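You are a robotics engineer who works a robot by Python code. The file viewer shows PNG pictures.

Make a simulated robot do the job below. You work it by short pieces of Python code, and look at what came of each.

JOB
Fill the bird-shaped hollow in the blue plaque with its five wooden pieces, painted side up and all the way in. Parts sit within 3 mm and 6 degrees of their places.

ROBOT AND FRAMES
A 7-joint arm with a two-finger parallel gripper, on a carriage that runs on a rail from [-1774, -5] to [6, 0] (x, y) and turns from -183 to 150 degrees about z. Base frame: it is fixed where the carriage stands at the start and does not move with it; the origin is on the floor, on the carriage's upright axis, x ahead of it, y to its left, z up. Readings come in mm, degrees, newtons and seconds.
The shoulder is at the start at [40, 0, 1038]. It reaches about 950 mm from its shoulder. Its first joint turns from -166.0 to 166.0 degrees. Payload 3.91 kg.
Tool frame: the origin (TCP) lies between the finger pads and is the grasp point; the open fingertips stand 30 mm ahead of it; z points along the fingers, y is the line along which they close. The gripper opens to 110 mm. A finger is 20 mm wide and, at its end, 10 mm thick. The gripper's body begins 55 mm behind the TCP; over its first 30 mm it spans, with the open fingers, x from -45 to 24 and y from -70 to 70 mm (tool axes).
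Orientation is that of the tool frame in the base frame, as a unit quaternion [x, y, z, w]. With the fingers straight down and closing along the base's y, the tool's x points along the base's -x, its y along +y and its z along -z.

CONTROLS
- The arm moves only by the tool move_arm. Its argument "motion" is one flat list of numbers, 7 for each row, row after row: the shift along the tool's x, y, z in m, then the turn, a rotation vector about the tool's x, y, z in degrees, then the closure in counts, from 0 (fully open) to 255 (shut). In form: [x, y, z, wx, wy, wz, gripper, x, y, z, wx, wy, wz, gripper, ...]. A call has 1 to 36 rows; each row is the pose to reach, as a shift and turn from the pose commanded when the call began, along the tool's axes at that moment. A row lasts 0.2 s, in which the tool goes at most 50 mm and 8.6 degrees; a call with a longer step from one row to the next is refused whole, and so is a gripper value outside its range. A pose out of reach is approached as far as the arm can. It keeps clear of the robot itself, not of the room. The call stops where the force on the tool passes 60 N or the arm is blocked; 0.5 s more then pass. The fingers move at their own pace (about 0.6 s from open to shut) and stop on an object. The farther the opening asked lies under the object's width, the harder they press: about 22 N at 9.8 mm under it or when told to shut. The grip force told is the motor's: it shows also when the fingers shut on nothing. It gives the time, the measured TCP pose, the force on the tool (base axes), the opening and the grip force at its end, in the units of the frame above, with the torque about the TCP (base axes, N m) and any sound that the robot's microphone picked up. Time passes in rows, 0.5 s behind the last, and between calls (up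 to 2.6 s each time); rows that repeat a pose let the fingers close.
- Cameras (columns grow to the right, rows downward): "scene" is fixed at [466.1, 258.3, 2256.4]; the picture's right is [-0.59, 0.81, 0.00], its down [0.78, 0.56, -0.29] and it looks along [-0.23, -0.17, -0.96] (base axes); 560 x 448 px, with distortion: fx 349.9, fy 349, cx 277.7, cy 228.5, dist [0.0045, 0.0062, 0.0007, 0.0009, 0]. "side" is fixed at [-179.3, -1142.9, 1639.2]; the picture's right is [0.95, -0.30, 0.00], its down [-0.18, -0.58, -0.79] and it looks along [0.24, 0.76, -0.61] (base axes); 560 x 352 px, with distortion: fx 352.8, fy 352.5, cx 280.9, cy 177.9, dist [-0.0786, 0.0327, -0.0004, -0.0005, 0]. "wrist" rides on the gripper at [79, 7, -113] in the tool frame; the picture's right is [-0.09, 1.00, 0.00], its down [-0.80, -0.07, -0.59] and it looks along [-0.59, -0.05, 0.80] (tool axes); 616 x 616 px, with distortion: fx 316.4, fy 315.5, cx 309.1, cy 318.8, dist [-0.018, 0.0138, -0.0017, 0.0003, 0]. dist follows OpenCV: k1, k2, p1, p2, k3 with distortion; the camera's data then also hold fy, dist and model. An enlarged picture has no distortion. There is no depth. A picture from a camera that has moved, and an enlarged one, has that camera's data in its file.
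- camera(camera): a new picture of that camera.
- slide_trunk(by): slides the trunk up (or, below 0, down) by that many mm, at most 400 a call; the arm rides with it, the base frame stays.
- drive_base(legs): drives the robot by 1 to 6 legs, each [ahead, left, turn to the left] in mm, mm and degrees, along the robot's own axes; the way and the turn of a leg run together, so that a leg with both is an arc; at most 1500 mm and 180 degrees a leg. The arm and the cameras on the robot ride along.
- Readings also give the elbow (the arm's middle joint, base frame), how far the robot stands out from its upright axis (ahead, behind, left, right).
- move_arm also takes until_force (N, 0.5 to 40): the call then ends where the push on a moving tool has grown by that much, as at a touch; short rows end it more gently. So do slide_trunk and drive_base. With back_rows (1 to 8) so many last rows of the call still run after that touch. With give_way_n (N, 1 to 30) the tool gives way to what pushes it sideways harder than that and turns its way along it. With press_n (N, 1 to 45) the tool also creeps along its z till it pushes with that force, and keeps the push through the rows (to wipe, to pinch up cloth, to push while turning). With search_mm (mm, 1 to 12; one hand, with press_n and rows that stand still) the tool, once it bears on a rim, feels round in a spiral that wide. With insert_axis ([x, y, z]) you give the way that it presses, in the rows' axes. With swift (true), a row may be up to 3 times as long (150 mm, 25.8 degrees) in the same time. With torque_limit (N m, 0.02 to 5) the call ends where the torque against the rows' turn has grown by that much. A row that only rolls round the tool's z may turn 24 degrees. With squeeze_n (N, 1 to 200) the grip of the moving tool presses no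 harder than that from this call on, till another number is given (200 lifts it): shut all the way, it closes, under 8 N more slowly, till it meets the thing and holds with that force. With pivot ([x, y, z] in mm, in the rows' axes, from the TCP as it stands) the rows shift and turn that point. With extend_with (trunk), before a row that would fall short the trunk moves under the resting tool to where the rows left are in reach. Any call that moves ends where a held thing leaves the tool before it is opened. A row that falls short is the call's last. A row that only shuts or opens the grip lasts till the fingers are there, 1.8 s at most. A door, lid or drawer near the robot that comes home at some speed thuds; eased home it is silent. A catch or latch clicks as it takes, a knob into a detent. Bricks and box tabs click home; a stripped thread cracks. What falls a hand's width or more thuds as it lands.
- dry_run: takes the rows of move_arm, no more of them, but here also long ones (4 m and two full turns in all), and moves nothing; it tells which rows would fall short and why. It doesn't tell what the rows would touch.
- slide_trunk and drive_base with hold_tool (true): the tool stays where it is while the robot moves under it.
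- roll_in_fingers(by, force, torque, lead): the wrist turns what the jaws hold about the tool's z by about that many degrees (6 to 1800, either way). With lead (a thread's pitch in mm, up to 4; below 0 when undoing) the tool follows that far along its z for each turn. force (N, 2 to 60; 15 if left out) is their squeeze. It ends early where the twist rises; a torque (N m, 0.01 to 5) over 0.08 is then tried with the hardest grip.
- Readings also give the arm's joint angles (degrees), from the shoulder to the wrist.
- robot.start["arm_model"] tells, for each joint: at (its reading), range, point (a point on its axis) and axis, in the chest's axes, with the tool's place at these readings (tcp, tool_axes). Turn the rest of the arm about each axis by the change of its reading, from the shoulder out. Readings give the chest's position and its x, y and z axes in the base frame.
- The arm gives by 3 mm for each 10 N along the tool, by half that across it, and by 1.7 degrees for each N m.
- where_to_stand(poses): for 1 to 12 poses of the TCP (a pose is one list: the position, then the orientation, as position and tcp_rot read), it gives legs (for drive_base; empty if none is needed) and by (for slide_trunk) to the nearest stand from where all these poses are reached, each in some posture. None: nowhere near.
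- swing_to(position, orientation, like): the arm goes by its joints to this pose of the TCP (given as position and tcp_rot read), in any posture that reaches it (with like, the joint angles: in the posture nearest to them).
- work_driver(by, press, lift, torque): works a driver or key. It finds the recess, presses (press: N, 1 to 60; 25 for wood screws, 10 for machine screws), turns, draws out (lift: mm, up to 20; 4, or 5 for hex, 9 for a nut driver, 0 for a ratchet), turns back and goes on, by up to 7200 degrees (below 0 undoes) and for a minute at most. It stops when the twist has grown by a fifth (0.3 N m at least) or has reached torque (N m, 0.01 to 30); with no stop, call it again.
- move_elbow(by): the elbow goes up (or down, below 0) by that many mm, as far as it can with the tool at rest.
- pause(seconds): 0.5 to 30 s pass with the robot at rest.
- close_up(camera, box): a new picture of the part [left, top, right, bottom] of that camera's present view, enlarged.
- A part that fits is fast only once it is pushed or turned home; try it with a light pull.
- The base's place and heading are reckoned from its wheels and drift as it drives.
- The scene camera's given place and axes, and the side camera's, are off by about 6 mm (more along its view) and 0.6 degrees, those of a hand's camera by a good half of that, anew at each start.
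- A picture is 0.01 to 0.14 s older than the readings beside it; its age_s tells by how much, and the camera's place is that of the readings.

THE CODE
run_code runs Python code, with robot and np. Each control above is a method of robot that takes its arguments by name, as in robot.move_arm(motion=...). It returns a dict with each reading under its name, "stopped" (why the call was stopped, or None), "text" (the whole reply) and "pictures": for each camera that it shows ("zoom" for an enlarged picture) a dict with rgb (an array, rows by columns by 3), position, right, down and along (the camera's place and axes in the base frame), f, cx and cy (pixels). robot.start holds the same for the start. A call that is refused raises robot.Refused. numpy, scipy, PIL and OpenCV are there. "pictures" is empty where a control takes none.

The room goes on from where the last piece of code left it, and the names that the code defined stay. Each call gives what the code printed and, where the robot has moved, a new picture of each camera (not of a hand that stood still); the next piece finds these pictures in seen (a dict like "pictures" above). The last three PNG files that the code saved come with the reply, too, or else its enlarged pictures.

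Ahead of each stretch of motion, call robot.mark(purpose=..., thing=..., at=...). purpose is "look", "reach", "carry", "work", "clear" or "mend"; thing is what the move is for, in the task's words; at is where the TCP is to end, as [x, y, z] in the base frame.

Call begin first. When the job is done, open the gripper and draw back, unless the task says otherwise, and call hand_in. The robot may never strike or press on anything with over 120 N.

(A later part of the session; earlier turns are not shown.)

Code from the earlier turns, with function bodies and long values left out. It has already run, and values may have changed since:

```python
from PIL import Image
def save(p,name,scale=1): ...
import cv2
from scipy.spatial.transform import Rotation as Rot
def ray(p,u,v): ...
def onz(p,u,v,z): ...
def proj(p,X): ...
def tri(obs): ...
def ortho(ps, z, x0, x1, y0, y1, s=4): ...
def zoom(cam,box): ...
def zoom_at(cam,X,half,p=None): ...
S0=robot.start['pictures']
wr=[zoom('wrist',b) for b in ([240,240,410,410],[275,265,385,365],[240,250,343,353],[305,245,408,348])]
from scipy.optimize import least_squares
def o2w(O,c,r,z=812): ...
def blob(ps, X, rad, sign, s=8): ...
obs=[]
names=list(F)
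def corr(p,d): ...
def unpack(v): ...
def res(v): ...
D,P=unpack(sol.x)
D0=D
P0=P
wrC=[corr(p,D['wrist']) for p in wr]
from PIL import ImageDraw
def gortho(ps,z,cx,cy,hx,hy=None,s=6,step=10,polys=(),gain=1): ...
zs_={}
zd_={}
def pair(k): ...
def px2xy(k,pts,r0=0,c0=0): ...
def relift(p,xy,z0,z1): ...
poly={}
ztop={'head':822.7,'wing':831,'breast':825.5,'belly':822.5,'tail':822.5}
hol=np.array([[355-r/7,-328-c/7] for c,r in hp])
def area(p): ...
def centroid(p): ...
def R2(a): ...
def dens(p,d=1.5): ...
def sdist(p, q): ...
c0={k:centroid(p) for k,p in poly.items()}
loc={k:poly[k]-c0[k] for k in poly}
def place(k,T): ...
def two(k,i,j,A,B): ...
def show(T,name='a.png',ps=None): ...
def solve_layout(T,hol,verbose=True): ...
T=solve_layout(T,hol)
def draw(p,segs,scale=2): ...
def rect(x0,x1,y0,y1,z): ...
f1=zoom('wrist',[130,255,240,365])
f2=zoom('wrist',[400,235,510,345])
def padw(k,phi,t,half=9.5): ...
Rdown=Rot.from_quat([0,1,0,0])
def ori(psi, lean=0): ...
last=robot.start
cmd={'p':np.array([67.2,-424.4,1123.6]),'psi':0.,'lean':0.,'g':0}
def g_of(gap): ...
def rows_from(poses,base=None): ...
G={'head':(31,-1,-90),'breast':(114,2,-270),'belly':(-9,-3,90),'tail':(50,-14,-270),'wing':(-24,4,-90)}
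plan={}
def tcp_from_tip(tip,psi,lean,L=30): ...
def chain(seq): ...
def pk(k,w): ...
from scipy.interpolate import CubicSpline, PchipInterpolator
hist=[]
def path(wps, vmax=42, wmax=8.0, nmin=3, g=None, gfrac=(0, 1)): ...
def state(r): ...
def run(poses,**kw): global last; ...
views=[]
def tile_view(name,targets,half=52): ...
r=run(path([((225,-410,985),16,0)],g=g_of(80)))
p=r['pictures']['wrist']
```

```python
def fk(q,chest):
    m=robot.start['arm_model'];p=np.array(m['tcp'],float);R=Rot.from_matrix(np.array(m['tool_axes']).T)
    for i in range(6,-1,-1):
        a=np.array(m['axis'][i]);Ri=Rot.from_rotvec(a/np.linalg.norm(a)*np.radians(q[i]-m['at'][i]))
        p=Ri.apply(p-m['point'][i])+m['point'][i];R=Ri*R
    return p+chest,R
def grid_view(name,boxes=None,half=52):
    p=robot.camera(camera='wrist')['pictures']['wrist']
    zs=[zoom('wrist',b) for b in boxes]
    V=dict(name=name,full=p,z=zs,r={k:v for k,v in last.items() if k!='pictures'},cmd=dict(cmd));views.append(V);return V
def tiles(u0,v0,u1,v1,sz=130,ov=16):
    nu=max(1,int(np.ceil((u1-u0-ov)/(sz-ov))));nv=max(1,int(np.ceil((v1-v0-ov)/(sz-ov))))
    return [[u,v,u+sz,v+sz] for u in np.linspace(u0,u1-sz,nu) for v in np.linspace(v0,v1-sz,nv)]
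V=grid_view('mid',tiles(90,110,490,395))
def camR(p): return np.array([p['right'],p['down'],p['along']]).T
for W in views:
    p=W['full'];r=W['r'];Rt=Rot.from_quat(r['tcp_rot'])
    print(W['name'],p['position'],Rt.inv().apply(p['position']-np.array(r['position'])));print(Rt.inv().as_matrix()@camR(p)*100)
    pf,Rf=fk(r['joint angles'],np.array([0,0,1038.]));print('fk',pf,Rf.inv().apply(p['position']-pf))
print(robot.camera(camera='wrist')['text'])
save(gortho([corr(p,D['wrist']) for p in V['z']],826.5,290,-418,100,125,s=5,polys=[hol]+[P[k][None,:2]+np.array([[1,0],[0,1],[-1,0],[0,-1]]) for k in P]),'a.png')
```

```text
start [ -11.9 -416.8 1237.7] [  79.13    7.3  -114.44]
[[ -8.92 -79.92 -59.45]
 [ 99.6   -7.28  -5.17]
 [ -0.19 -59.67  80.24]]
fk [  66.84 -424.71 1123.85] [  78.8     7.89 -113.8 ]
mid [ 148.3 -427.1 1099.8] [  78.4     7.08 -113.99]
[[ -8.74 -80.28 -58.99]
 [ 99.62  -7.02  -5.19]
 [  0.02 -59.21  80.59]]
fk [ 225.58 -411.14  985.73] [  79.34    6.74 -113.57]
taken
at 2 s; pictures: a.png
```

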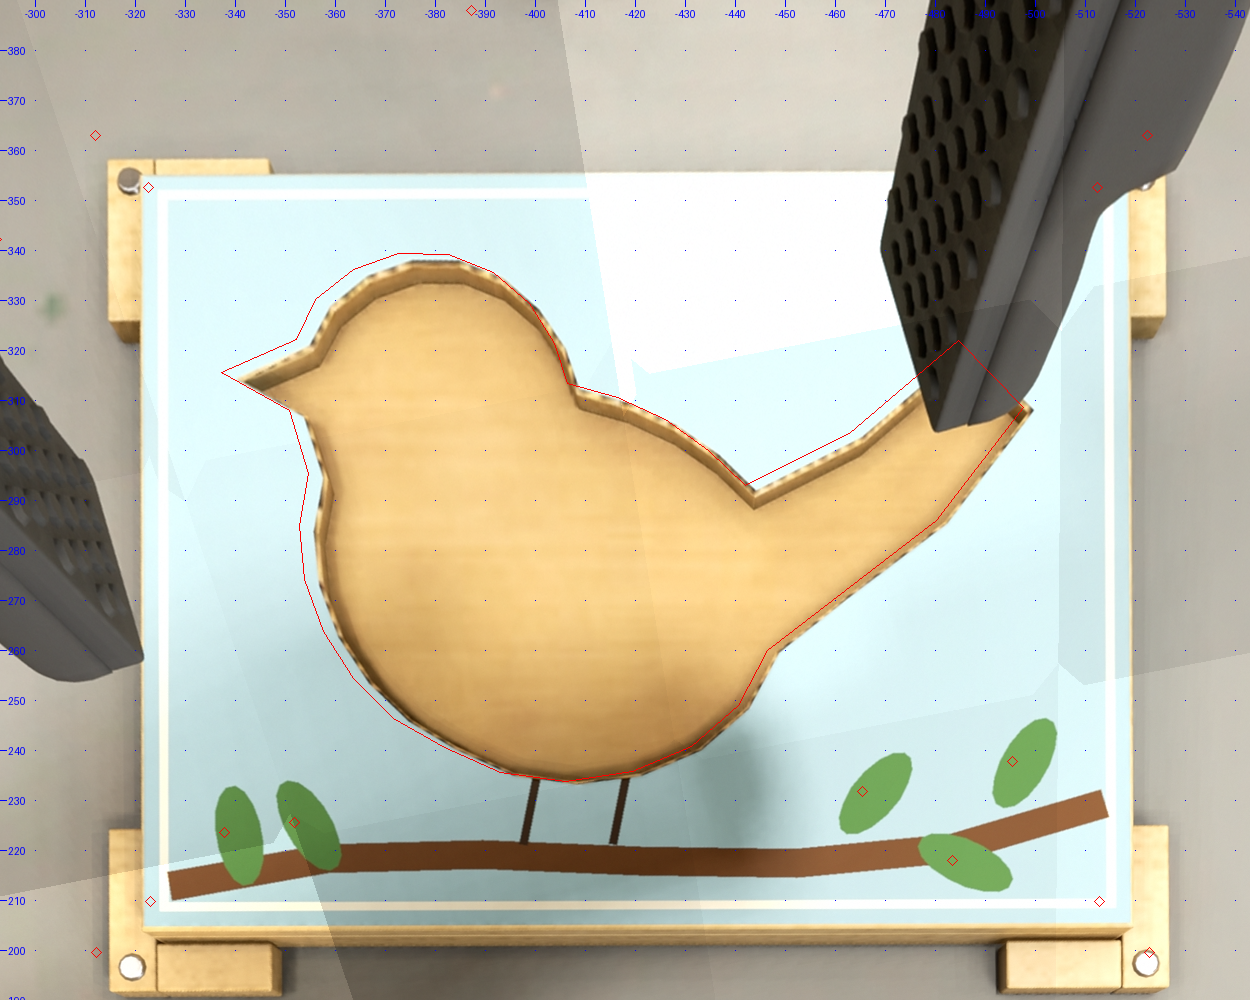

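```python
q=plan['head']
robot.mark(purpose='reach',thing='head piece',at=[445,-394,846])
r=run(path([((400,-398,925),38,0),((*q['pick'],885),q['psi0'],0)],g=g_of(66)))
V=grid_view('head_hover',tiles(30,0,590,390,sz=140))
save(gortho([corr(p,D['wrist']) for p in V['z']],822.7,440,-410,110,130,s=4.5,polys=[poly['head']]),'a.png')
```

```text
rows 8 t 4.4 stopped None | pos [ 447.2 -392.   885.8] err [1.95 2.09 0.8 ] roterr [0.   0.   0.07] F [0.1, -1.3, -0.2] Tq [-0.02, -0.01, -0.02] gap 65.6 0.1 q [54.8, 40.9, 15.5, 92.2, -13.6, 48.7, -78.8]
at 4 s; pictures: scene, wrist, side, a.png
```

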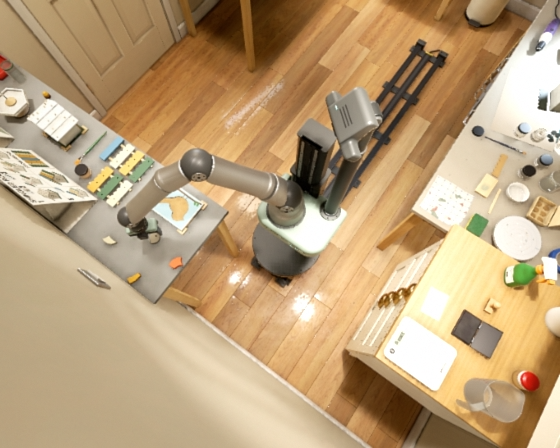

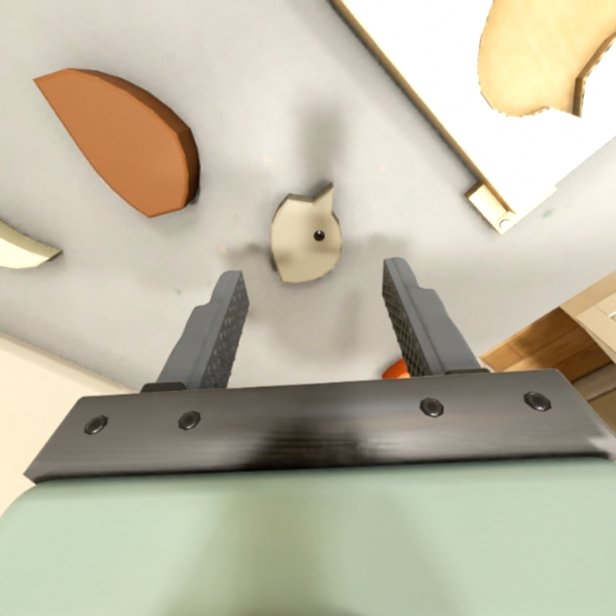

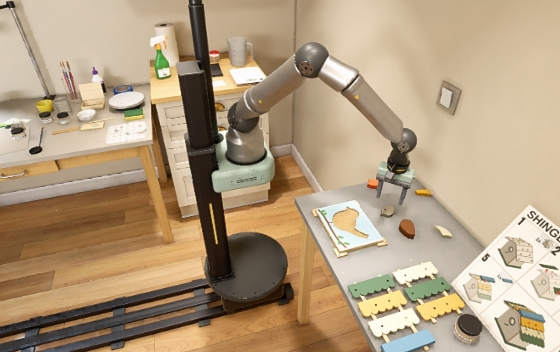

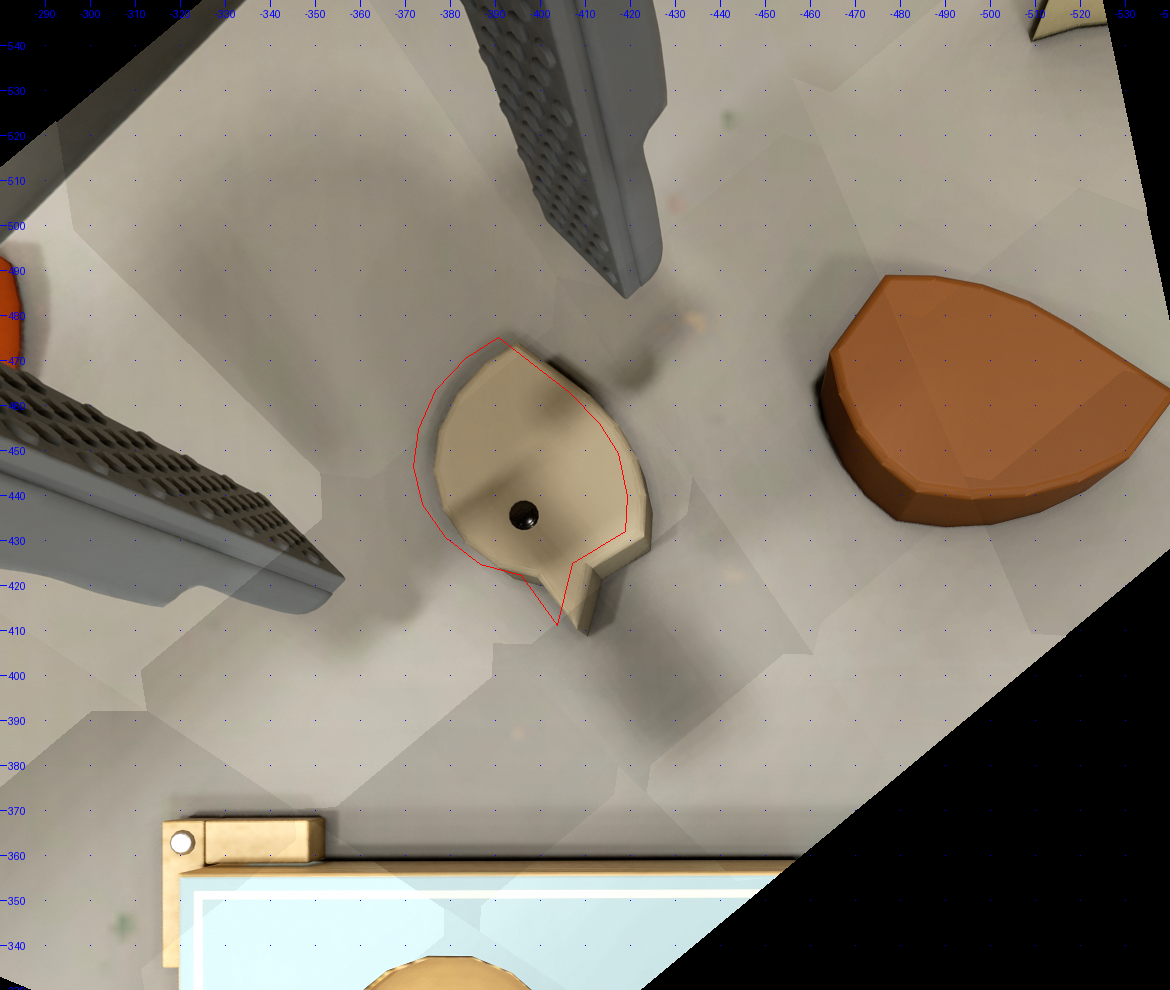

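```python
for W in views:
    p=W['full'];r=W['r'];Rt=Rot.from_quat(r['tcp_rot'])
    pf,Rf=fk(r['joint angles'],np.array([0,0,1038.]))
    print(W['name'],'read',r['position'],'fk',pf,'cmd',W['cmd']['p'],'cam in tool',Rt.inv().apply(p['position']-np.array(r['position'])),'rot fk-read',np.degrees((Rf*Rt.inv()).as_rotvec()))
def camview(V):
    # tiles placed in the camera's own frame
    return [dict(p,position=np.zeros(3),right=np.array([1.,0,0]),down=np.array([0,1.,0]),along=np.array([0,0,1.])) for p in V['z']]
def patch(tl,u,v,half=16,s=12):
    # rectified patch about undistorted pixel (u,v) of the wrist camera
    r,c=np.mgrid[0:2*half*s,0:2*half*s]
    x=(u-half+(c+.5)/s-309.1)/316.4;y=(v-half+(r+.5)/s-318.8)/315.5
    best=max(tl,key=lambda p:min(616/2-abs(p['f']*(u-309.1)/316.4+p['cx']-308),616/2-abs(p['f']*(v-318.8)/315.5+p['cy']-308)))
    return cv2.remap(best['rgb'],(best['f']*x+best['cx']).astype(np.float32),(best['f']*y+best['cy']).astype(np.float32),cv2.INTER_CUBIC)
views[0]['z']=wr+[f1,f2]
FP=[[(196,290),(434,275)],[(228,288),(401,275)],[(242,287),(387,276)]]
rowsI=[]
for W,fp in zip(views,FP):
    tl=W['z'] if W['name']!='start' else [f1,f2]
    rowsI.append(np.vstack([np.clip(patch(tl,u,v,24,9)*1.5,0,255).astype(np.uint8) for u,v in fp]))
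save(np.hstack(rowsI),'a.png')
```

```text
start read [67.0, -424.1, 1123.1] fk [  66.84 -424.71 1123.85] cmd [  67.2 -424.4 1123.6] cam in tool [  79.13    7.3  -114.44] rot fk-read [-0.01 -0.08  0.  ]
mid read [225.1, -412.0, 985.5] fk [ 225.58 -411.14  985.73] cmd [ 225. -410.  985.] cam in tool [  78.4     7.08 -113.99] rot fk-read [0.08 0.16 0.09]
head_hover read [447.2, -392.0, 885.8] fk [ 447.07 -392.5   886.61] cmd [ 445.25 -394.09  885.  ] cam in tool [  80.41    7.6  -114.4 ] rot fk-read [-0.11  0.02 -0.03]
at 4 s; pictures: a.png
```

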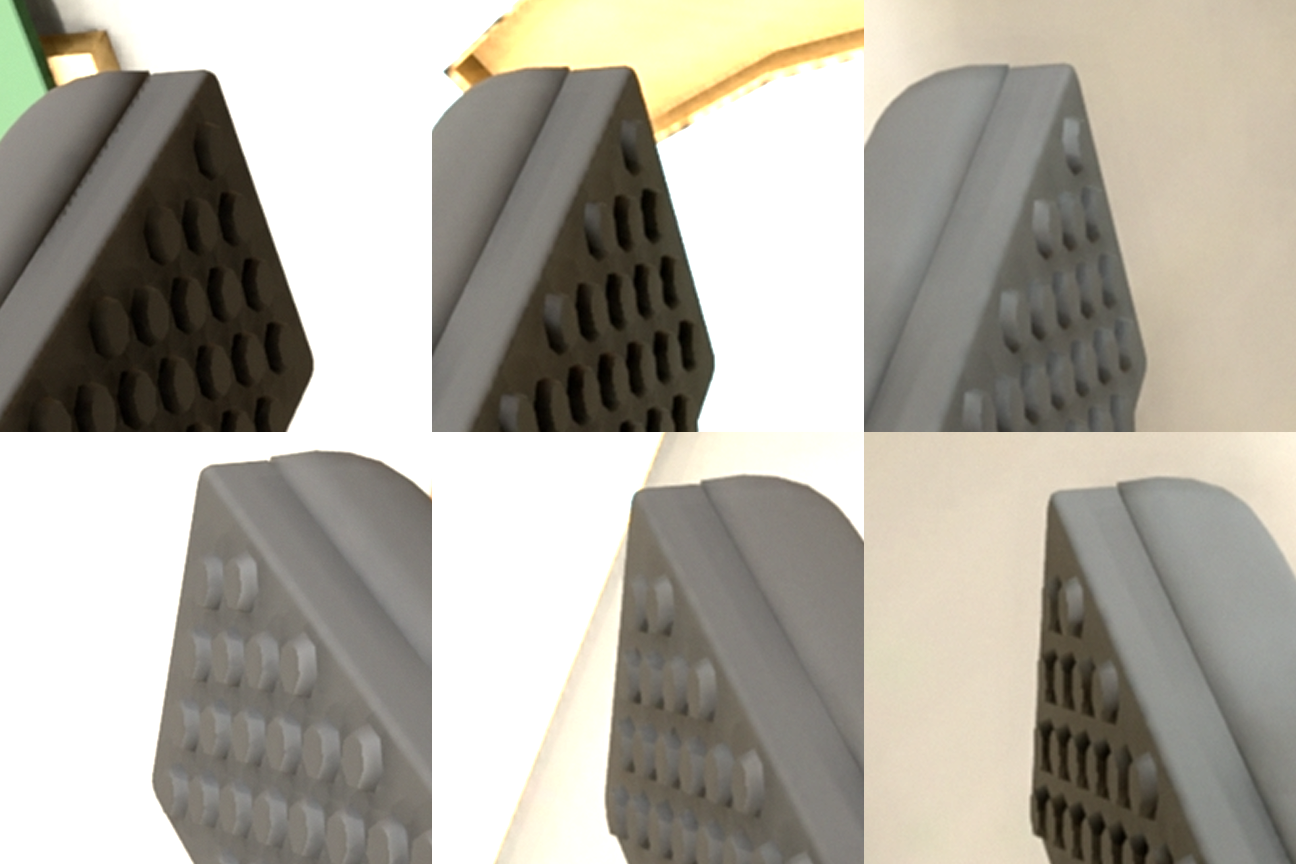

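```python
fc=[[(213,69),(316,368),(203,33),(151,351)],[(201,65),(285,367),(202,57),(173,376)],[(208,63),(285,365),(186,58),(166,378)]]
fobs=[]
for vi in range(3):
    for j,(c,r_) in enumerate(fc[vi]):
        u,v=FP[vi][j//2];fobs.append((vi,j,np.array([(u-24+c/9-309.1)/316.4,(v-24+r_/9-318.8)/315.5])))
def norm_xy(p,X):
    c=(np.atleast_2d(X)-p['position'])@camR(p);return c[:,:2]/c[:,2:]
LO=[(k,c if c!='wrist' else 0,norm_xy(S0[c],X)[0]) for k,c,X in obs]
# mid view (ortho s=5, x1=390,y1=-293, z 826.5) and hover view (s=4.5, x1=550,y1=-280, z 822.7), both with first correction
def add(vi,O,z,items):
    tl=[corr(p,D0['wrist']) for p in views[vi]['z']]
    for k,(c,r_),t in items:
        X=o2w(O,c,r_,z)
        X2=blob(tl,X,13,t) if t=='leaf' else blob(tl,X,4,t) if t=='s' else X
        if np.linalg.norm(X2-X)>.8: print('moved',k,X2-X)
        LO.append((k,vi,norm_xy(tl[0],X2)[0]))
add(1,(390,-293,5),826.5,[('L1',(239,835),'leaf'),('L2',(309,826),'leaf'),('L3',(875,793),'leaf'),('L4',(965,862),'leaf'),('L5',(1025,763),'leaf'),('s1',(53,307),'s'),('s5',(496,92),'s'),
  ('scBL',(131.5,967),None),('scBR',(1146,963),None),('scTL',(129,180),None),('wTL',(163,194),None),('wBL',(164,907),None),('wBR',(1108,903),None)])
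add(2,(550,-280,4.5),822.7,[('s1',(124,925),'s'),('s2',(728,119),'s'),('s3',(696,321),'s'),('s5',(518,733),'s'),('scTL',(182,842),None),('wTL',(198,895),None),('eye',(524,515),None)])
Hn_t=np.array([79.,7.2,-114.2]);Hn_R=Rot.from_matrix(np.array([[-.0883,-.801,-.5922],[.9961,-.0715,-.0518],[-.0008,-.5944,.8041]]))
def dpose(t,R,d): return t+d[:3],Rot.from_rotvec(np.radians(d[3:6]))*R
def BA(vis,verbose=True):
    nv=len(vis)
    def un(v):
        o=dict(scene=v[0:6],side=v[6:12],hn=v[12:18],he=v[18:24],z=v[24:28],f=v[28:31])
        o['v']={vi:v[31+6*i:37+6*i] for i,vi in enumerate(vis)};b=31+6*nv
        o['P']={k:np.array([*v[b+2*i:b+2*i+2],o['z'][1] if k[0] in 'Lw' else o['z'][2] if k[:2]=='sc' else o['z'][3] if k=='eye' else o['z'][0]]) for i,k in enumerate(names)}
        return o
    meas={}
    for vi in vis:
        r=views[vi]['r'];meas[vi]=(np.array(r['position']),Rot.from_quat(r['tcp_rot']),*fk(r['joint angles'],np.array([0,0,1038.])),views[vi]['full']['position'],Rot.from_matrix(camR(views[vi]['full'])))
    def cams_(o):
        tn,Rn=dpose(Hn_t,Hn_R,o['hn']);th,Rh=dpose(tn,Rn,o['he']);C={};Tc={}
        for c in('scene','side'):
            q=corr(S0[c],o[c]);C[c]=(q['position'],camR(q))
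        for vi in vis:
            t,R=dpose(meas[vi][0],meas[vi][1],o['v'][vi]);Tc[vi]=(t,R);C[vi]=(t+R.apply(th),(R*Rh).as_matrix())
        return C,Tc,(tn,Rn),(th,Rh)
    def rs(v):
        o=un(v);C,Tc,(tn,Rn),(th,Rh)=cams_(o);r=[]
        for k,c,xy in LO:
            if c not in C: continue
            X=(o['P'][k]-C[c][0])@C[c][1];sg=(.2 if isinstance(c,str) else .12)*(2 if k[0]=='s' and k[1]!='c' else 1)*(3 if k=='eye' else 1)
            r+=list((X[:2]-xy*X[2])/sg)
        for vi,j,xy in fobs:
            g=views[vi]['r']['finger_gap']/2+o['f'][0]
            X=Rh.inv().apply(np.array([(10+o['f'][1])*(1 if j%2==0 else -1),g*(-1 if j<2 else 1),30+o['f'][2]])-th);r+=list((X[:2]-xy*X[2])/.15)
        r+=list(o['f']/[.7,.5,.5])
        for c in('scene','side'): r+=list(o[c][:3]/4)+list(o[c][3:]/.4)
        r+=list(o['he'][:3]/2.5)+list(o['he'][3:]/.25)+list(o['hn'][:3]/1)+list(o['hn'][3:]/.3)
        for vi in vis:
            t,R=Tc[vi];m=meas[vi]
            r+=list((t-m[0])/.5)+list(np.degrees((R*m[1].inv()).as_rotvec())/.12)+list((t-m[2])/.7)+list(np.degrees((R*m[3].inv()).as_rotvec())/.15)
            r+=list((t+R.apply(tn)-m[4])/.5)+list(np.degrees((R*Rn*m[5].inv()).as_rotvec())/.15)
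        return np.array(r)
    v0=np.r_[D0['scene'],D0['side'],np.zeros(12),808.5,826.5,817,823.5,0,0,0,np.zeros(6*nv),np.concatenate([P0[k][:2] for k in names])]
    s=least_squares(rs,v0,loss='soft_l1',f_scale=2);o=un(s.x);o['C'],o['Tc'],o['Hn'],o['H']=cams_(o)
    sd_=np.sqrt(np.diag(np.linalg.inv(s.jac.T@s.jac)))
    if verbose:
        for k in('scene','side','hn','he','z','f','v'): print(k,o[k])
        print('rms',np.sqrt(np.mean(s.fun**2)),'sd he',sd_[18:24],'sd z',sd_[24:28])
        print('big',[(LO[i//2][:2] if i<2*len(LO) else i-2*len(LO),round(x,1)) for i,x in enumerate(s.fun) if abs(x)>2.5])
        print({k:o['P'][k]-P0[k] for k in('wTL','wBR','s2','eye')})
    return o
B=BA([0,1,2])
```

```text
moved s3 [-0.86  3.93  0.  ]
scene [-2.05  2.   -0.04  0.07  0.14 -0.16]
side [ 1.76  0.88  0.88  0.07 -0.07  0.09]
hn [ 0.27  0.09  0.22  0.04 -0.01  0.02]
he [-1.2  -2.13  8.87  0.1  -0.22  0.08]
z [799.52 817.53 807.84 814.32]
f [ 0.88 -0.26 -0.16]
v {0: array([ 0.08, -0.31,  0.42, -0.01, -0.11,  0.02]), 1: array([ 0.42,  0.59, -0.12,  0.04,  0.14,  0.03]), 2: array([-0.44, -0.57,  0.4 , -0.05,  0.01, -0.05])}
rms 0.9782880561488679 sd he [0.5  0.45 0.84 0.11 0.11 0.1 ] sd z [0.89 0.87 0.88 1.14]
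big [(('s3', 'scene'), np.float64(2.9)), (('s3', 'side'), np.float64(-2.8)), (('wBL', 'scene'), np.float64(-3.8)), (('wBR', 1), np.float64(-3.8)), (('s3', 2), np.float64(-10.2)), (41, np.float64(3.5))]
{'wTL': array([ 2.57, -0.55, -8.93]), 'wBR': array([ 2.14, -1.06, -8.93]), 's2': array([ 3.6 , -1.17, -9.03]), 'eye': array([ 2.99, -1.11, -9.18])}
at 4 s; pictures: none, as the robot has not moved
```

```python
LO=[o for o in LO if not(o[0]=='s3' and o[1]==2)]
LO.append(('s3',2,norm_xy(corr(views[2]['full'],D0['wrist']),o2w((550,-280,4.5),696,321,822.7))[0]))
B=BA([0,1,2])
def setpose(ps,t,M): return [dict(p,position=np.array(t),right=M[:,0],down=M[:,1],along=M[:,2]) for p in ps]
ZT,ZP=B['z'][0],B['z'][1]
def fixed(cam,ps): return setpose(ps,*B['C'][cam])
for vi in range(3): views[vi]['c']=setpose(views[vi]['z'],*B['C'][vi])
# move outlines to the new frame (same rays of the camera they were traced in)
def reframe(xy,z0,pold,Cnew,z1):
    n=norm_xy(pold,np.c_[xy,np.full(len(xy),z0)]);d=np.c_[n,np.ones(len(n))]@Cnew[1].T
    return (Cnew[0]+d*((z1-Cnew[0][2])/d[:,2])[:,None])[:,:2]
TH={'head':14.,'wing':22.,'breast':17.,'belly':14.,'tail':14.}
poly0={k:v.copy() for k,v in poly.items()};hol0=hol.copy()
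for k in poly: poly[k]=reframe(poly0[k],ztop[k],zs_[k],B['C']['scene'],ZT+TH[k]-.5)
hol=reframe(hol0,826.5,wrC[0],B['C'][0],ZP)
c0={k:centroid(p) for k,p in poly.items()};loc={k:poly[k]-c0[k] for k in poly}
print(c0)
save(gortho(views[2]['c'],ZT+13.3,445,-397,40,36,s=14,polys=[poly['head']]),'a.png')
save(gortho(views[2]['c'],ZT+21.3,463,-498,36,45,s=14,polys=[poly['wing']]),'b.png')
save(gortho(views[1]['c'],ZP,292,-419,60,85,s=8,polys=[hol]),'c.png')
```

```text
scene [-2.77  1.47 -0.09  0.07  0.09 -0.2 ]
side [ 1.48  1.43  1.57  0.05 -0.05  0.04]
hn [ 0.28  0.09  0.22  0.04 -0.01  0.02]
he [-1.18 -2.02  8.99  0.13 -0.25  0.09]
z [799.66 817.69 808.01 814.58]
f [ 0.86 -0.26 -0.15]
v {0: array([ 0.1 , -0.29,  0.42,  0.01, -0.1 , -0.  ]), 1: array([ 0.41,  0.51, -0.02,  0.03,  0.14,  0.01]), 2: array([-0.45, -0.5 ,  0.28, -0.06, -0.01, -0.  ])}
rms 0.6622310574997309 sd he [0.5  0.45 0.84 0.1  0.11 0.1 ] sd z [0.89 0.86 0.87 1.12]
big [(('wBL', 'scene'), np.float64(-3.9)), (('wBR', 1), np.float64(-3.8)), (41, np.float64(3.6))]
{'wTL': array([ 2.68, -0.85, -8.77]), 'wBR': array([ 2.15, -1.18, -8.77]), 's2': array([ 3.61, -1.26, -8.89]), 'eye': array([ 2.99, -1.3 , -8.92])}
{'head': array([ 448.25, -396.73]), 'wing': array([ 462.95, -494.92]), 'breast': array([ 479.82, -249.49]), 'belly': array([ 571.86, -543.78]), 'tail': array([ 630.51, -349.25])}
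at 4 s; pictures: a.png, b.png, c.png
```

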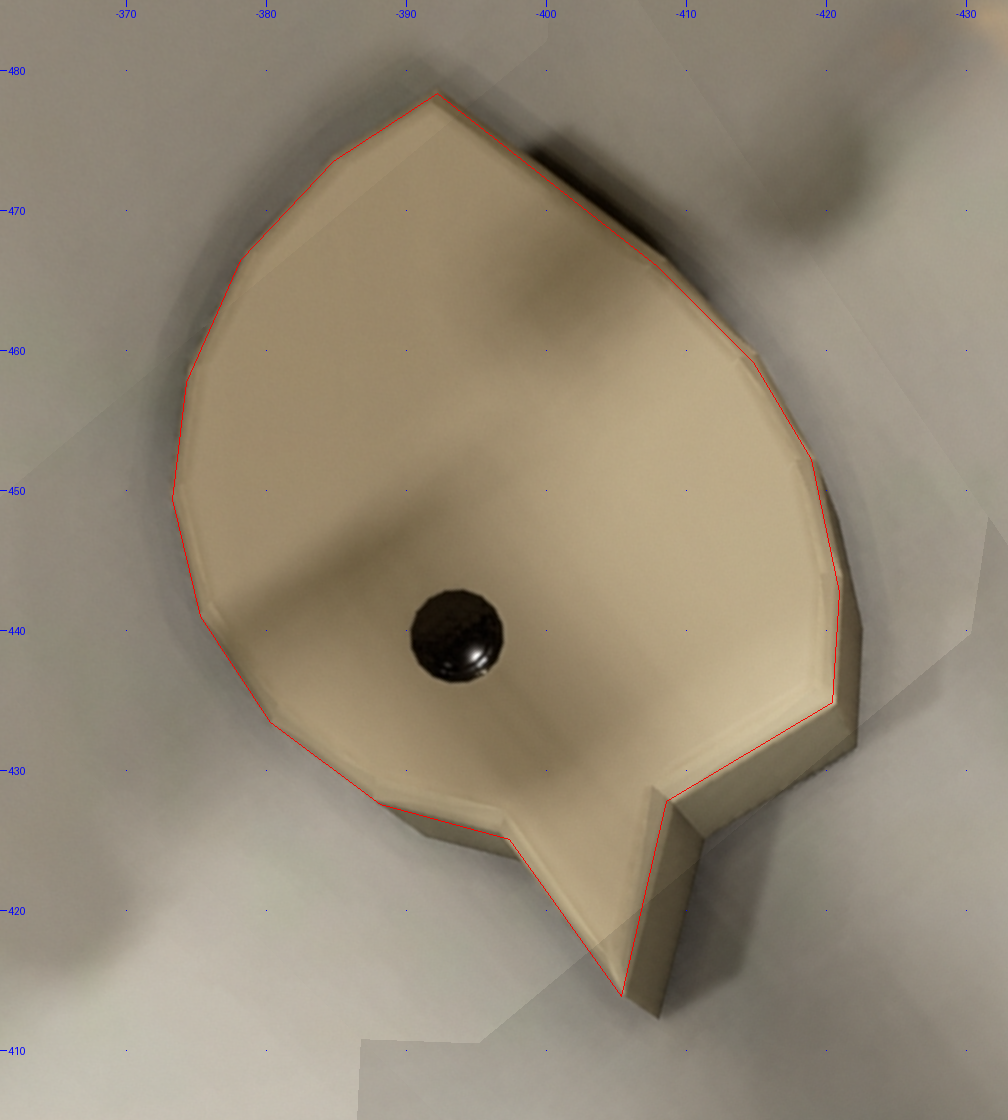

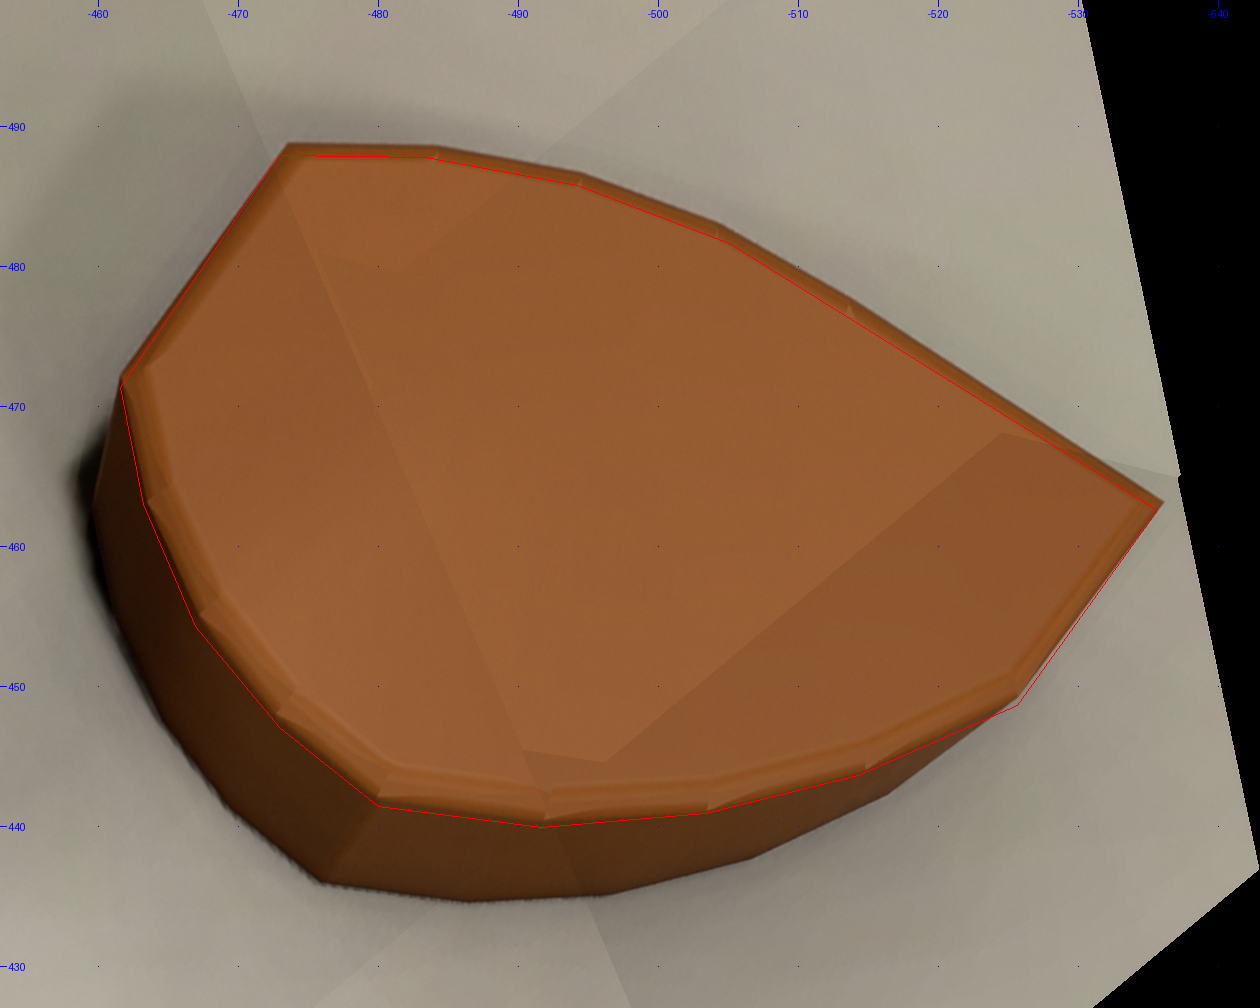

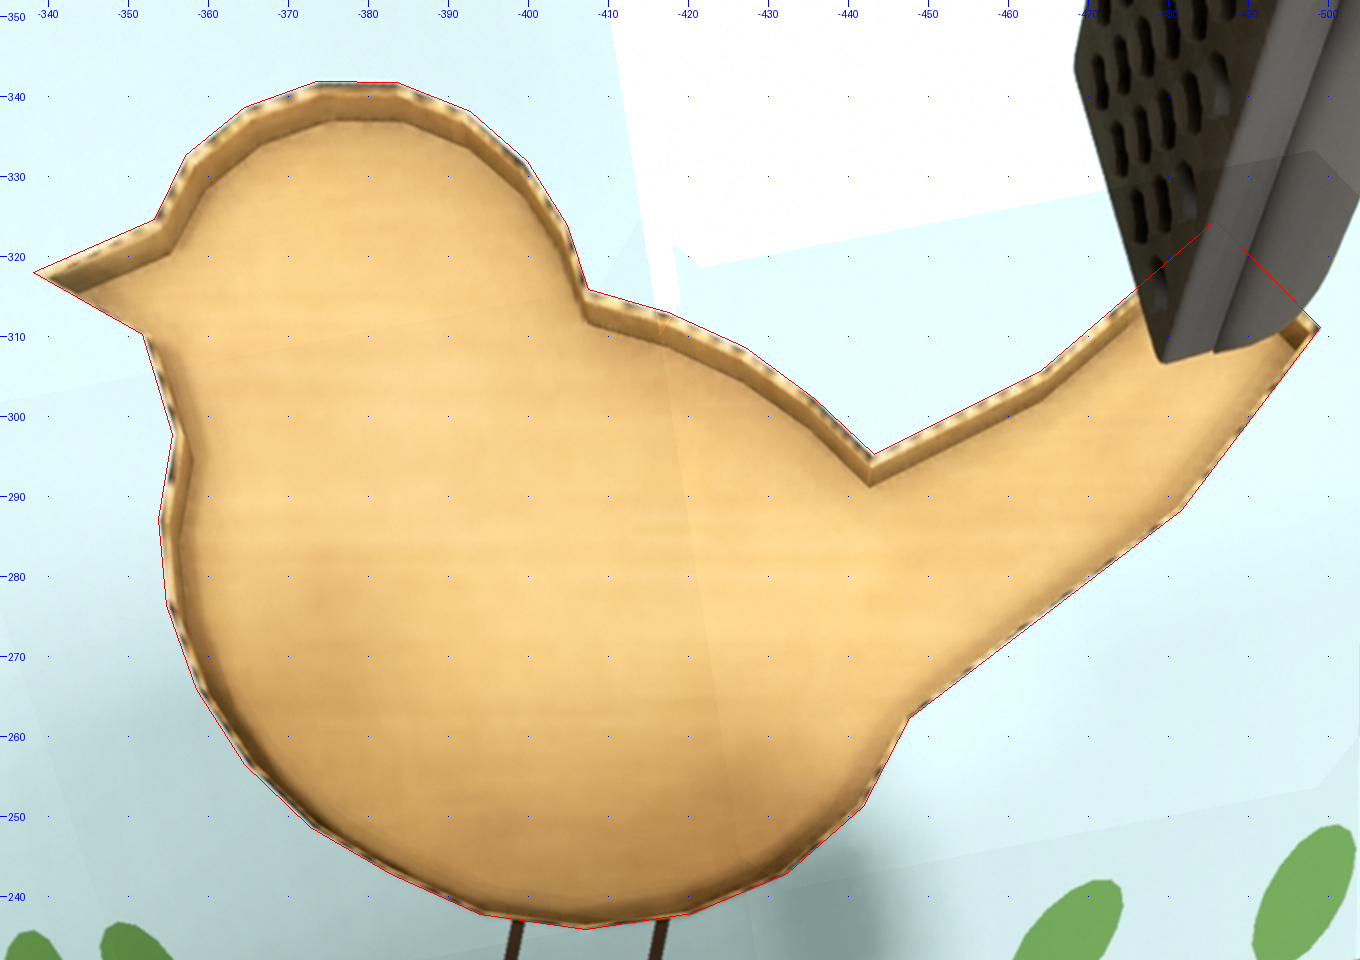

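```python
from scipy.ndimage import gaussian_filter1d
def profiles(tl,X,N,rad,tang=.5):
    # X,N: (n,3). returns t, colour profiles (n,nt,3), ok, px per mm
    t=np.arange(-rad-.6,rad+.6001,.05);Tn=np.cross(N,[0,0,1.]);n=len(X)
    best=np.full(n,8.);bi=np.full(n,-1)
    for i,p in enumerate(tl):
        h,w=p['rgb'].shape[:2];m=np.full(n,1e9)
        for e in(t[0],t[-1]):
            uv=proj(p,X+e*N);m=np.minimum(m,np.minimum(np.minimum(uv[:,0],w-1-uv[:,0]),np.minimum(uv[:,1],h-1-uv[:,1])))
        m=np.where(m>8,np.minimum(m,60)+p['f']/20,m);k=m>best;best[k]=m[k];bi[k]=i
    out=np.zeros((n,len(t),3));sc_=np.ones(n)
    for i,p in enumerate(tl):
        k=bi==i
        if not k.any(): continue
        img=p['rgb'].astype(np.float32)
        for a in np.linspace(-tang,tang,5):
            uv=proj(p,(X[k,None]+a*Tn[k,None]+t[None,:,None]*N[k,None]).reshape(-1,3)).reshape(k.sum(),len(t),2).astype(np.float32)
            out[k]+=cv2.remap(img,uv[...,0],uv[...,1],cv2.INTER_LINEAR)/5
        sc_[k]=np.linalg.norm(proj(p,X[k]+N[k])-proj(p,X[k]),axis=1)
    return t,out,bi>=0,sc_
def edges(tl,X,N,rad,mode='piece',thr=None):
    t,c,ok,sc_=profiles(tl,X,N,rad)
    sg=max(1.5,.7/np.median(sc_)/.05)
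    if mode=='rim':
        f=c[...,2]; g=gaussian_filter1d(f,sg,axis=1,order=1)*20; g=np.maximum(g,0)/ (f[:,-5:].mean(1,keepdims=True)+20)
    else:
        s=c.sum(2,keepdims=True)+30
        f=np.concatenate([c/s*5,np.log(s)*(.35 if mode=='piece' else .7)],2)
        g=np.linalg.norm(gaussian_filter1d(f,sg,axis=1,order=1),axis=2)*20
    w=g*np.exp(-.5*(t/rad/.9)**2)*(np.abs(t)<=rad)
    i=w.argmax(1);ar=np.arange(len(X))
    for _ in range(8):
        i=np.clip(i,1,len(t)-2);i=i+(g[ar,i+1]>g[ar,i]).astype(int)-(g[ar,i-1]>g[ar,i]).astype(int)
    i=np.clip(i,1,len(t)-2);st=g[ar,i]*sg*.05
    ok&=(np.abs(t[i])<rad)&(st>(thr or .012))
    return t[i],ok,st
def samples(p,d=1.5,m=1.2):
    E=[];A=[]
    for i,(a,b) in enumerate(zip(p,np.roll(p,-1,0))):
        L=np.linalg.norm(b-a)
        for s in np.linspace(m,L-m,max(2,int((L-2*m)/d)+1)): E.append(i);A.append(s/L)
    return np.array(E),np.array(A)
def pts_n(p,E,A):
    a=p[E];b=p[(E+1)%len(p)];e=(b-a)/np.linalg.norm(b-a,axis=1)[:,None]
    n=np.c_[e[:,1],-e[:,0]]*np.sign(area(p));return a+(b-a)*A[:,None],n
RHO={k:1.5 for k in loc}
def PR(T6): return Rot.from_rotvec(np.radians([T6[4],T6[5],0]))*Rot.from_euler('z',T6[2],degrees=True)   # T6: x,y,theta,zbottom,tiltx,tilty
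def sil(p,h,rho,T6,o,E,A):
    q,n=pts_n(p,E,A);R=PR(T6);t=np.array([T6[0],T6[1],T6[3]]);ol=R.inv().apply(o-t)
    s=((q-ol[:2])*n).sum(1)/(ol[2]-h/2);k=1/np.sqrt(1+s*s);far=s>0
    X=np.c_[q+n*np.where(far,-rho+rho*k,0)[:,None],np.where(far,h-rho+rho*s*k,0)]
    return R.apply(X)+t,R.apply(np.c_[n,np.zeros(len(n))]),s
def hidden_by_prism(p,z0,z1,X,o,margin=0):
    hid=np.zeros(len(X),bool)
    for z in np.linspace(z0,z1,max(3,int((z1-z0)/1.5))):
        a=(z-X[:,2])/(o[2]-X[:,2]);q=X[:,:2]+(o[:2]-X[:,:2])*a[:,None]
        hid|=(sdist(p,q)<margin)&((a>0)|(margin<=0))
    return hid
def hidden_by_hand(X,o,tool,gap,mg=1.2):
    t,R=tool;Xl=R.inv().apply(X-t);ol=R.inv().apply(o-t);hid=np.zeros(len(X),bool)
    g=gap/2+.8
    for lo,hi in(([-10,g,-60],[10,g+10,30]),([-10,-g-10,-60],[10,-g,30]),([-11,g,-60],[11,g+13,8]),([-11,-g-13,-60],[11,-g,8]),([-24,-72,-130],[24,72,-53])):
        lo=np.array(lo)-mg;hi=np.array(hi)+mg;d=ol-Xl
        a=(lo-Xl)/d;b=(hi-Xl)/d;t0=np.minimum(a,b).max(1);t1=np.maximum(a,b).min(1)
        hid|=(t1>np.maximum(t0,0))&(t0<1)
    return hid
def planeres(o,d,X,N):
    # rays o+s*d against the level of X; offset along N
    Y=o+d*((X[:,2]-o[2])/d[:,2])[:,None];return ((Y-X)*N).sum(1)
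def find_sil(k,T6,tl,rad,occ=None,mode='piece'):
    o=tl[0]['position'];E,A=samples(loc[k]);X,N,s=sil(loc[k],TH[k],RHO[k],T6,o,E,A)
    pw=loc[k]@R2(T6[2]).T+T6[:2]
    vis=~hidden_by_prism(pw,T6[3],T6[3]+TH[k]-1,X+N*.7,o)
    if occ is not None: vis&=~occ(X,o,s)
    t,ok,st=edges(tl,X,N,rad,mode);m=vis&ok
    return dict(E=E[m],A=A[m],d=(X+N*t[:,None]-o)[m],o=o,Y=(X+N*t[:,None])[m],s=s[m])
def overlay(tl,z,cx,cy,hx,hy,s,ptsets,gain=1):
    im=Image.fromarray(gortho(tl,z,cx,cy,hx,hy,s=s,gain=gain));d=ImageDraw.Draw(im);o=tl[0]['position']
    for X,col in ptsets:
        Y=o+(X-o)*((z-o[2])/(X[:,2]-o[2]))[:,None]
        for p in Y:
            c,r=(cy+hy-p[1])*s-.5,(cx+hx-p[0])*s-.5;d.ellipse([c-1.2,r-1.2,c+1.2,r+1.2],fill=col)
    return np.array(im)
def fit_shape(k,inst,shape=True,rads=(1.5,.8,.5),verbose=True):
    # inst: list of (tiles, occ, sigma); one pose on the table, a small shift allowed for each view
    T6=np.array(pose0[k],float);n=len(loc[k]);sh=np.zeros((len(inst),2))
    for rad in rads:
        F_=[find_sil(k,T6+np.r_[sh[i],0,0,0,0],tl,rad*(1 if sg<.15 else 1.5),occ) for i,(tl,occ,sg) in enumerate(inst)]
        def rs(v):
            p=loc[k]+v[:2*n].reshape(n,2);h,rho=v[2*n:2*n+2];Tt=T6+np.r_[v[2*n+2:2*n+5],0,0,0];S=v[2*n+5:].reshape(-1,2);r=[]
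            for i,(f,(tl,occ,sg)) in enumerate(zip(F_,inst)):
                X,N,s=sil(p,h,rho,Tt+np.r_[S[i],0,0,0,0],f['o'],f['E'],f['A']);r+=list(planeres(f['o'],f['d'],X,N)/sg)
            return np.r_[r,v[:2*n]/(.5 if shape else .002),(h-TH[k])/1.5,(rho-1.5)/.1,S.ravel()/.15]
        s=least_squares(rs,np.r_[np.zeros(2*n),TH[k],RHO[k],0,0,0,sh.ravel()],loss='cauchy',f_scale=1.5);v=s.x
        loc[k]=loc[k]+v[:2*n].reshape(n,2);TH[k],RHO[k]=v[2*n:2*n+2];T6=T6+np.r_[v[2*n+2:2*n+5],0,0,0];sh=v[2*n+5:].reshape(-1,2)
    pose0[k]=T6
    if verbose: print(k,'h',round(TH[k],2),'rho',round(RHO[k],2),'pose',T6,'shifts',sh.ravel(),'n',[len(f['E']) for f in F_],'med',np.median(np.abs(s.fun)))
    return F_,sh
pose0={k:np.array([*c0[k],0,ZT,0,0]) for k in loc}
# the wing has one more corner on its long edge
loc['wing']=np.insert(loc['wing'],4,loc['wing'][3]+(loc['wing'][4]-loc['wing'][3])*.3,axis=0)
zsC={k:fixed('scene',[zs_[k]]) for k in loc};zdC={k:fixed('side',[zd_[k]]) for k in loc}
def handocc(vi): return lambda X,o,s: hidden_by_hand(X,o,B['Tc'][vi],views[vi]['r']['finger_gap'])
ims=[]
for k in('head','wing'):
    inst=[(views[2]['c'],handocc(2),.08),(zsC[k],None,.2),(zdC[k],None,.25)]
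    F_,sh=fit_shape(k,inst)
    row=[]
    for f,(tl,_,_),s_ in zip(F_,inst,sh):
        X=sil(loc[k],TH[k],RHO[k],pose0[k]+np.r_[s_,0,0,0,0],f['o'],*samples(loc[k],.8,.2))[0]
        row.append(overlay(tl,ZT+TH[k]/2,*pose0[k][:2]+[0,-4],42,46,5.5,[(X,(0,0,255)),(f['Y'],(255,0,0))]))
    ims.append(np.hstack(row))
save(np.vstack(ims),'a.png')
```

```text
head h 13.58 rho 1.48 pose [ 449.02 -396.47   -0.25  799.66    0.      0.  ] shifts [-0.   -0.07 -0.58 -1.19  0.09  0.34] n [97, 98, 90] med 0.28823782679420834
wing h 23.54 rho 1.49 pose [ 463.4  -494.8    -0.19  799.66    0.      0.  ] shifts [ 0.    0.01 -0.34 -0.43  0.13  0.54] n [110, 110, 110] med 0.5982887760109963
Traceback (most recent call last):
  File "code18", line 114, in <module>
    save(np.vstack(ims),'a.png')
         ~~~~~~~~~^^^^^
ValueError: all the input array dimensions except for the concatenation axis must match exactly, but along dimension 1, the array at index 0 has size 1518 and the array at index 1 has size 1515
at 4 s; pictures: none, as the robot has not moved
```

```python
def vst(ims):
    w=max(i.shape[1] for i in ims);return np.vstack([np.pad(i,((0,0),(0,w-i.shape[1]),(0,0))) for i in ims])
def hst(ims):
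    h=max(i.shape[0] for i in ims);return np.hstack([np.pad(i,((0,h-i.shape[0]),(0,0),(0,0))) for i in ims])
save(vst(ims),'a.png')
```

```text
at 4 s; pictures: a.png
```

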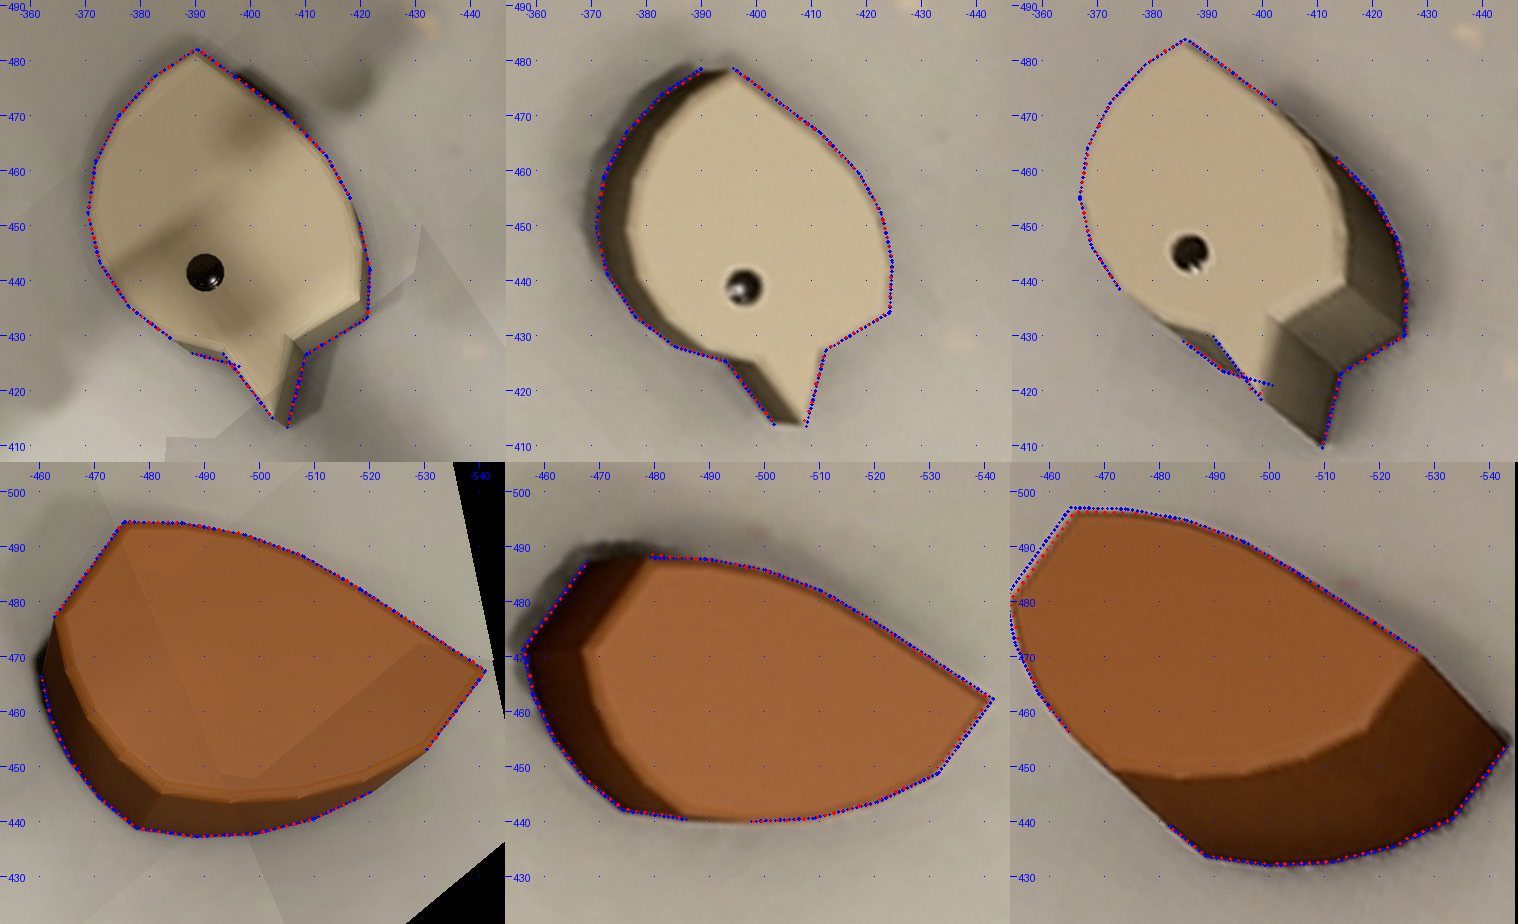

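```python
def fit_shape(k,inst,shape=True,rads=(1.5,1.0,.7,.5),verbose=True,ssh=.15):
    T6=np.array(pose0[k],float);n=len(loc[k]);sh=np.zeros((len(inst),2))
    for it,rad in enumerate(rads):
        F_=[find_sil(k,T6+np.r_[sh[i],0,0,0,0],tl,rad*(1 if sg<.15 else 1.5),occ) for i,(tl,occ,sg) in enumerate(inst)]
        def rs(v):
            dv=v[:2*n].reshape(n,2);p=loc[k]+dv;h,rho=v[2*n:2*n+2];Tt=T6+np.r_[v[2*n+2:2*n+6],0,0];S=v[2*n+6:].reshape(-1,2);r=[]
            for i,(f,(tl,occ,sg)) in enumerate(zip(F_,inst)):
                X,N,s=sil(p,h,rho,Tt+np.r_[S[i],0,0,0,0],f['o'],f['E'],f['A']);e=planeres(f['o'],f['d'],X,N)/sg
                r+=list(np.sign(e)*np.sqrt(2*(np.sqrt(1+e*e)-1))*(1 if sg<.15 else .6))
            return np.r_[r,v[:2*n]/(.3 if shape else .002),dv.mean(0)*100,(loc[k][:,0]*dv[:,1]-loc[k][:,1]*dv[:,0]).mean()*5,(h-TH[k])/1.5,(rho-1.5)/.1,(Tt[3]-ZT)/1.,S.ravel()/ssh]
        s=least_squares(rs,np.r_[np.zeros(2*n),TH[k],RHO[k],0,0,0,0,sh.ravel()]);v=s.x
        loc[k]=loc[k]+v[:2*n].reshape(n,2);TH[k],RHO[k]=v[2*n:2*n+2];T6=T6+np.r_[v[2*n+2:2*n+6],0,0];sh=v[2*n+6:].reshape(-1,2)
    pose0[k]=T6
    if verbose: print(k,'h',round(TH[k],2),'rho',round(RHO[k],2),'pose',T6,'shifts',sh.ravel(),'n',[len(f['E']) for f in F_],'med',np.median(np.abs(s.fun)),'area',area(loc[k]))
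    return F_,sh
def shape_pic(k,inst,F_,sh,s=5.5):
    row=[]
    for f,(tl,_,_),s_ in zip(F_,inst,sh):
        X=sil(loc[k],TH[k],RHO[k],pose0[k]+np.r_[s_,0,0,0,0],f['o'],*samples(loc[k],.8,.2))[0]
        row.append(overlay(tl,ZT+TH[k]/2,*pose0[k][:2]+[0,-4],42,46,s,[(X,(0,0,255)),(f['Y'],(255,0,0))]))
    return hst(row)
ims=[];TH['wing']=22
for k in loc:
    inst=([(views[2]['c'],handocc(2),.08)] if k in('head','wing') else [])+[(zsC[k],None,.2),(zdC[k],None,.25)]
    F_,sh=fit_shape(k,inst);ims.append(shape_pic(k,inst,F_,sh))
save(vst(ims[:2]),'a.png');save(vst(ims[2:]),'b.png')
T={k:T[k]+[2.5,-1,0] for k in T};T=solve_layout(T,hol);print(T)
```

```text
head h 13.77 rho 1.49 pose [ 448.46 -397.05   -0.22  800.68    0.      0.  ] shifts [ 0.14  0.19 -0.01 -0.11 -0.13 -0.08] n [96, 97, 89] med 0.14412948460774563 area -1875.6252642038096
wing h 22.42 rho 1.5 pose [ 462.96 -494.82   -0.14  801.07    0.      0.  ] shifts [ 0.18  0.27  0.09  0.07 -0.27 -0.33] n [109, 109, 109] med 0.2189297845962893 area -2428.3162476232906
breast h 16.72 rho 1.51 pose [ 479.91 -249.75    0.16  800.41    0.      0.  ] shifts [ 0.08 -0.06 -0.08  0.06] n [90, 79] med 0.18956404806565733 area -1631.0212006378513
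belly h 14.1 rho 1.5 pose [ 571.83 -544.02   -0.28  800.1     0.      0.  ] shifts [-0.   -0.01  0.    0.01] n [84, 86] med 0.17122136605844693 area -1096.954216694618
tail h 14.09 rho 1.5 pose [ 630.77 -349.84   -0.3   800.22    0.      0.  ] shifts [ 0.02 -0.02 -0.02  0.02] n [91, 91] med 0.13739063472708357 area -1095.8985037687376
gaps [1.35 0.71] rms 0.143808170916345
{'head': array([ 317.86, -376.52, -104.03]), 'wing': array([ 285.12, -421.19,  -14.8 ]), 'breast': array([ 273.48, -377.14, -133.99]), 'belly': array([ 250.94, -414.09,  174.03]), 'tail': array([ 297.78, -471.67,  150.18])}
at 4 s; pictures: a.png, b.png
```

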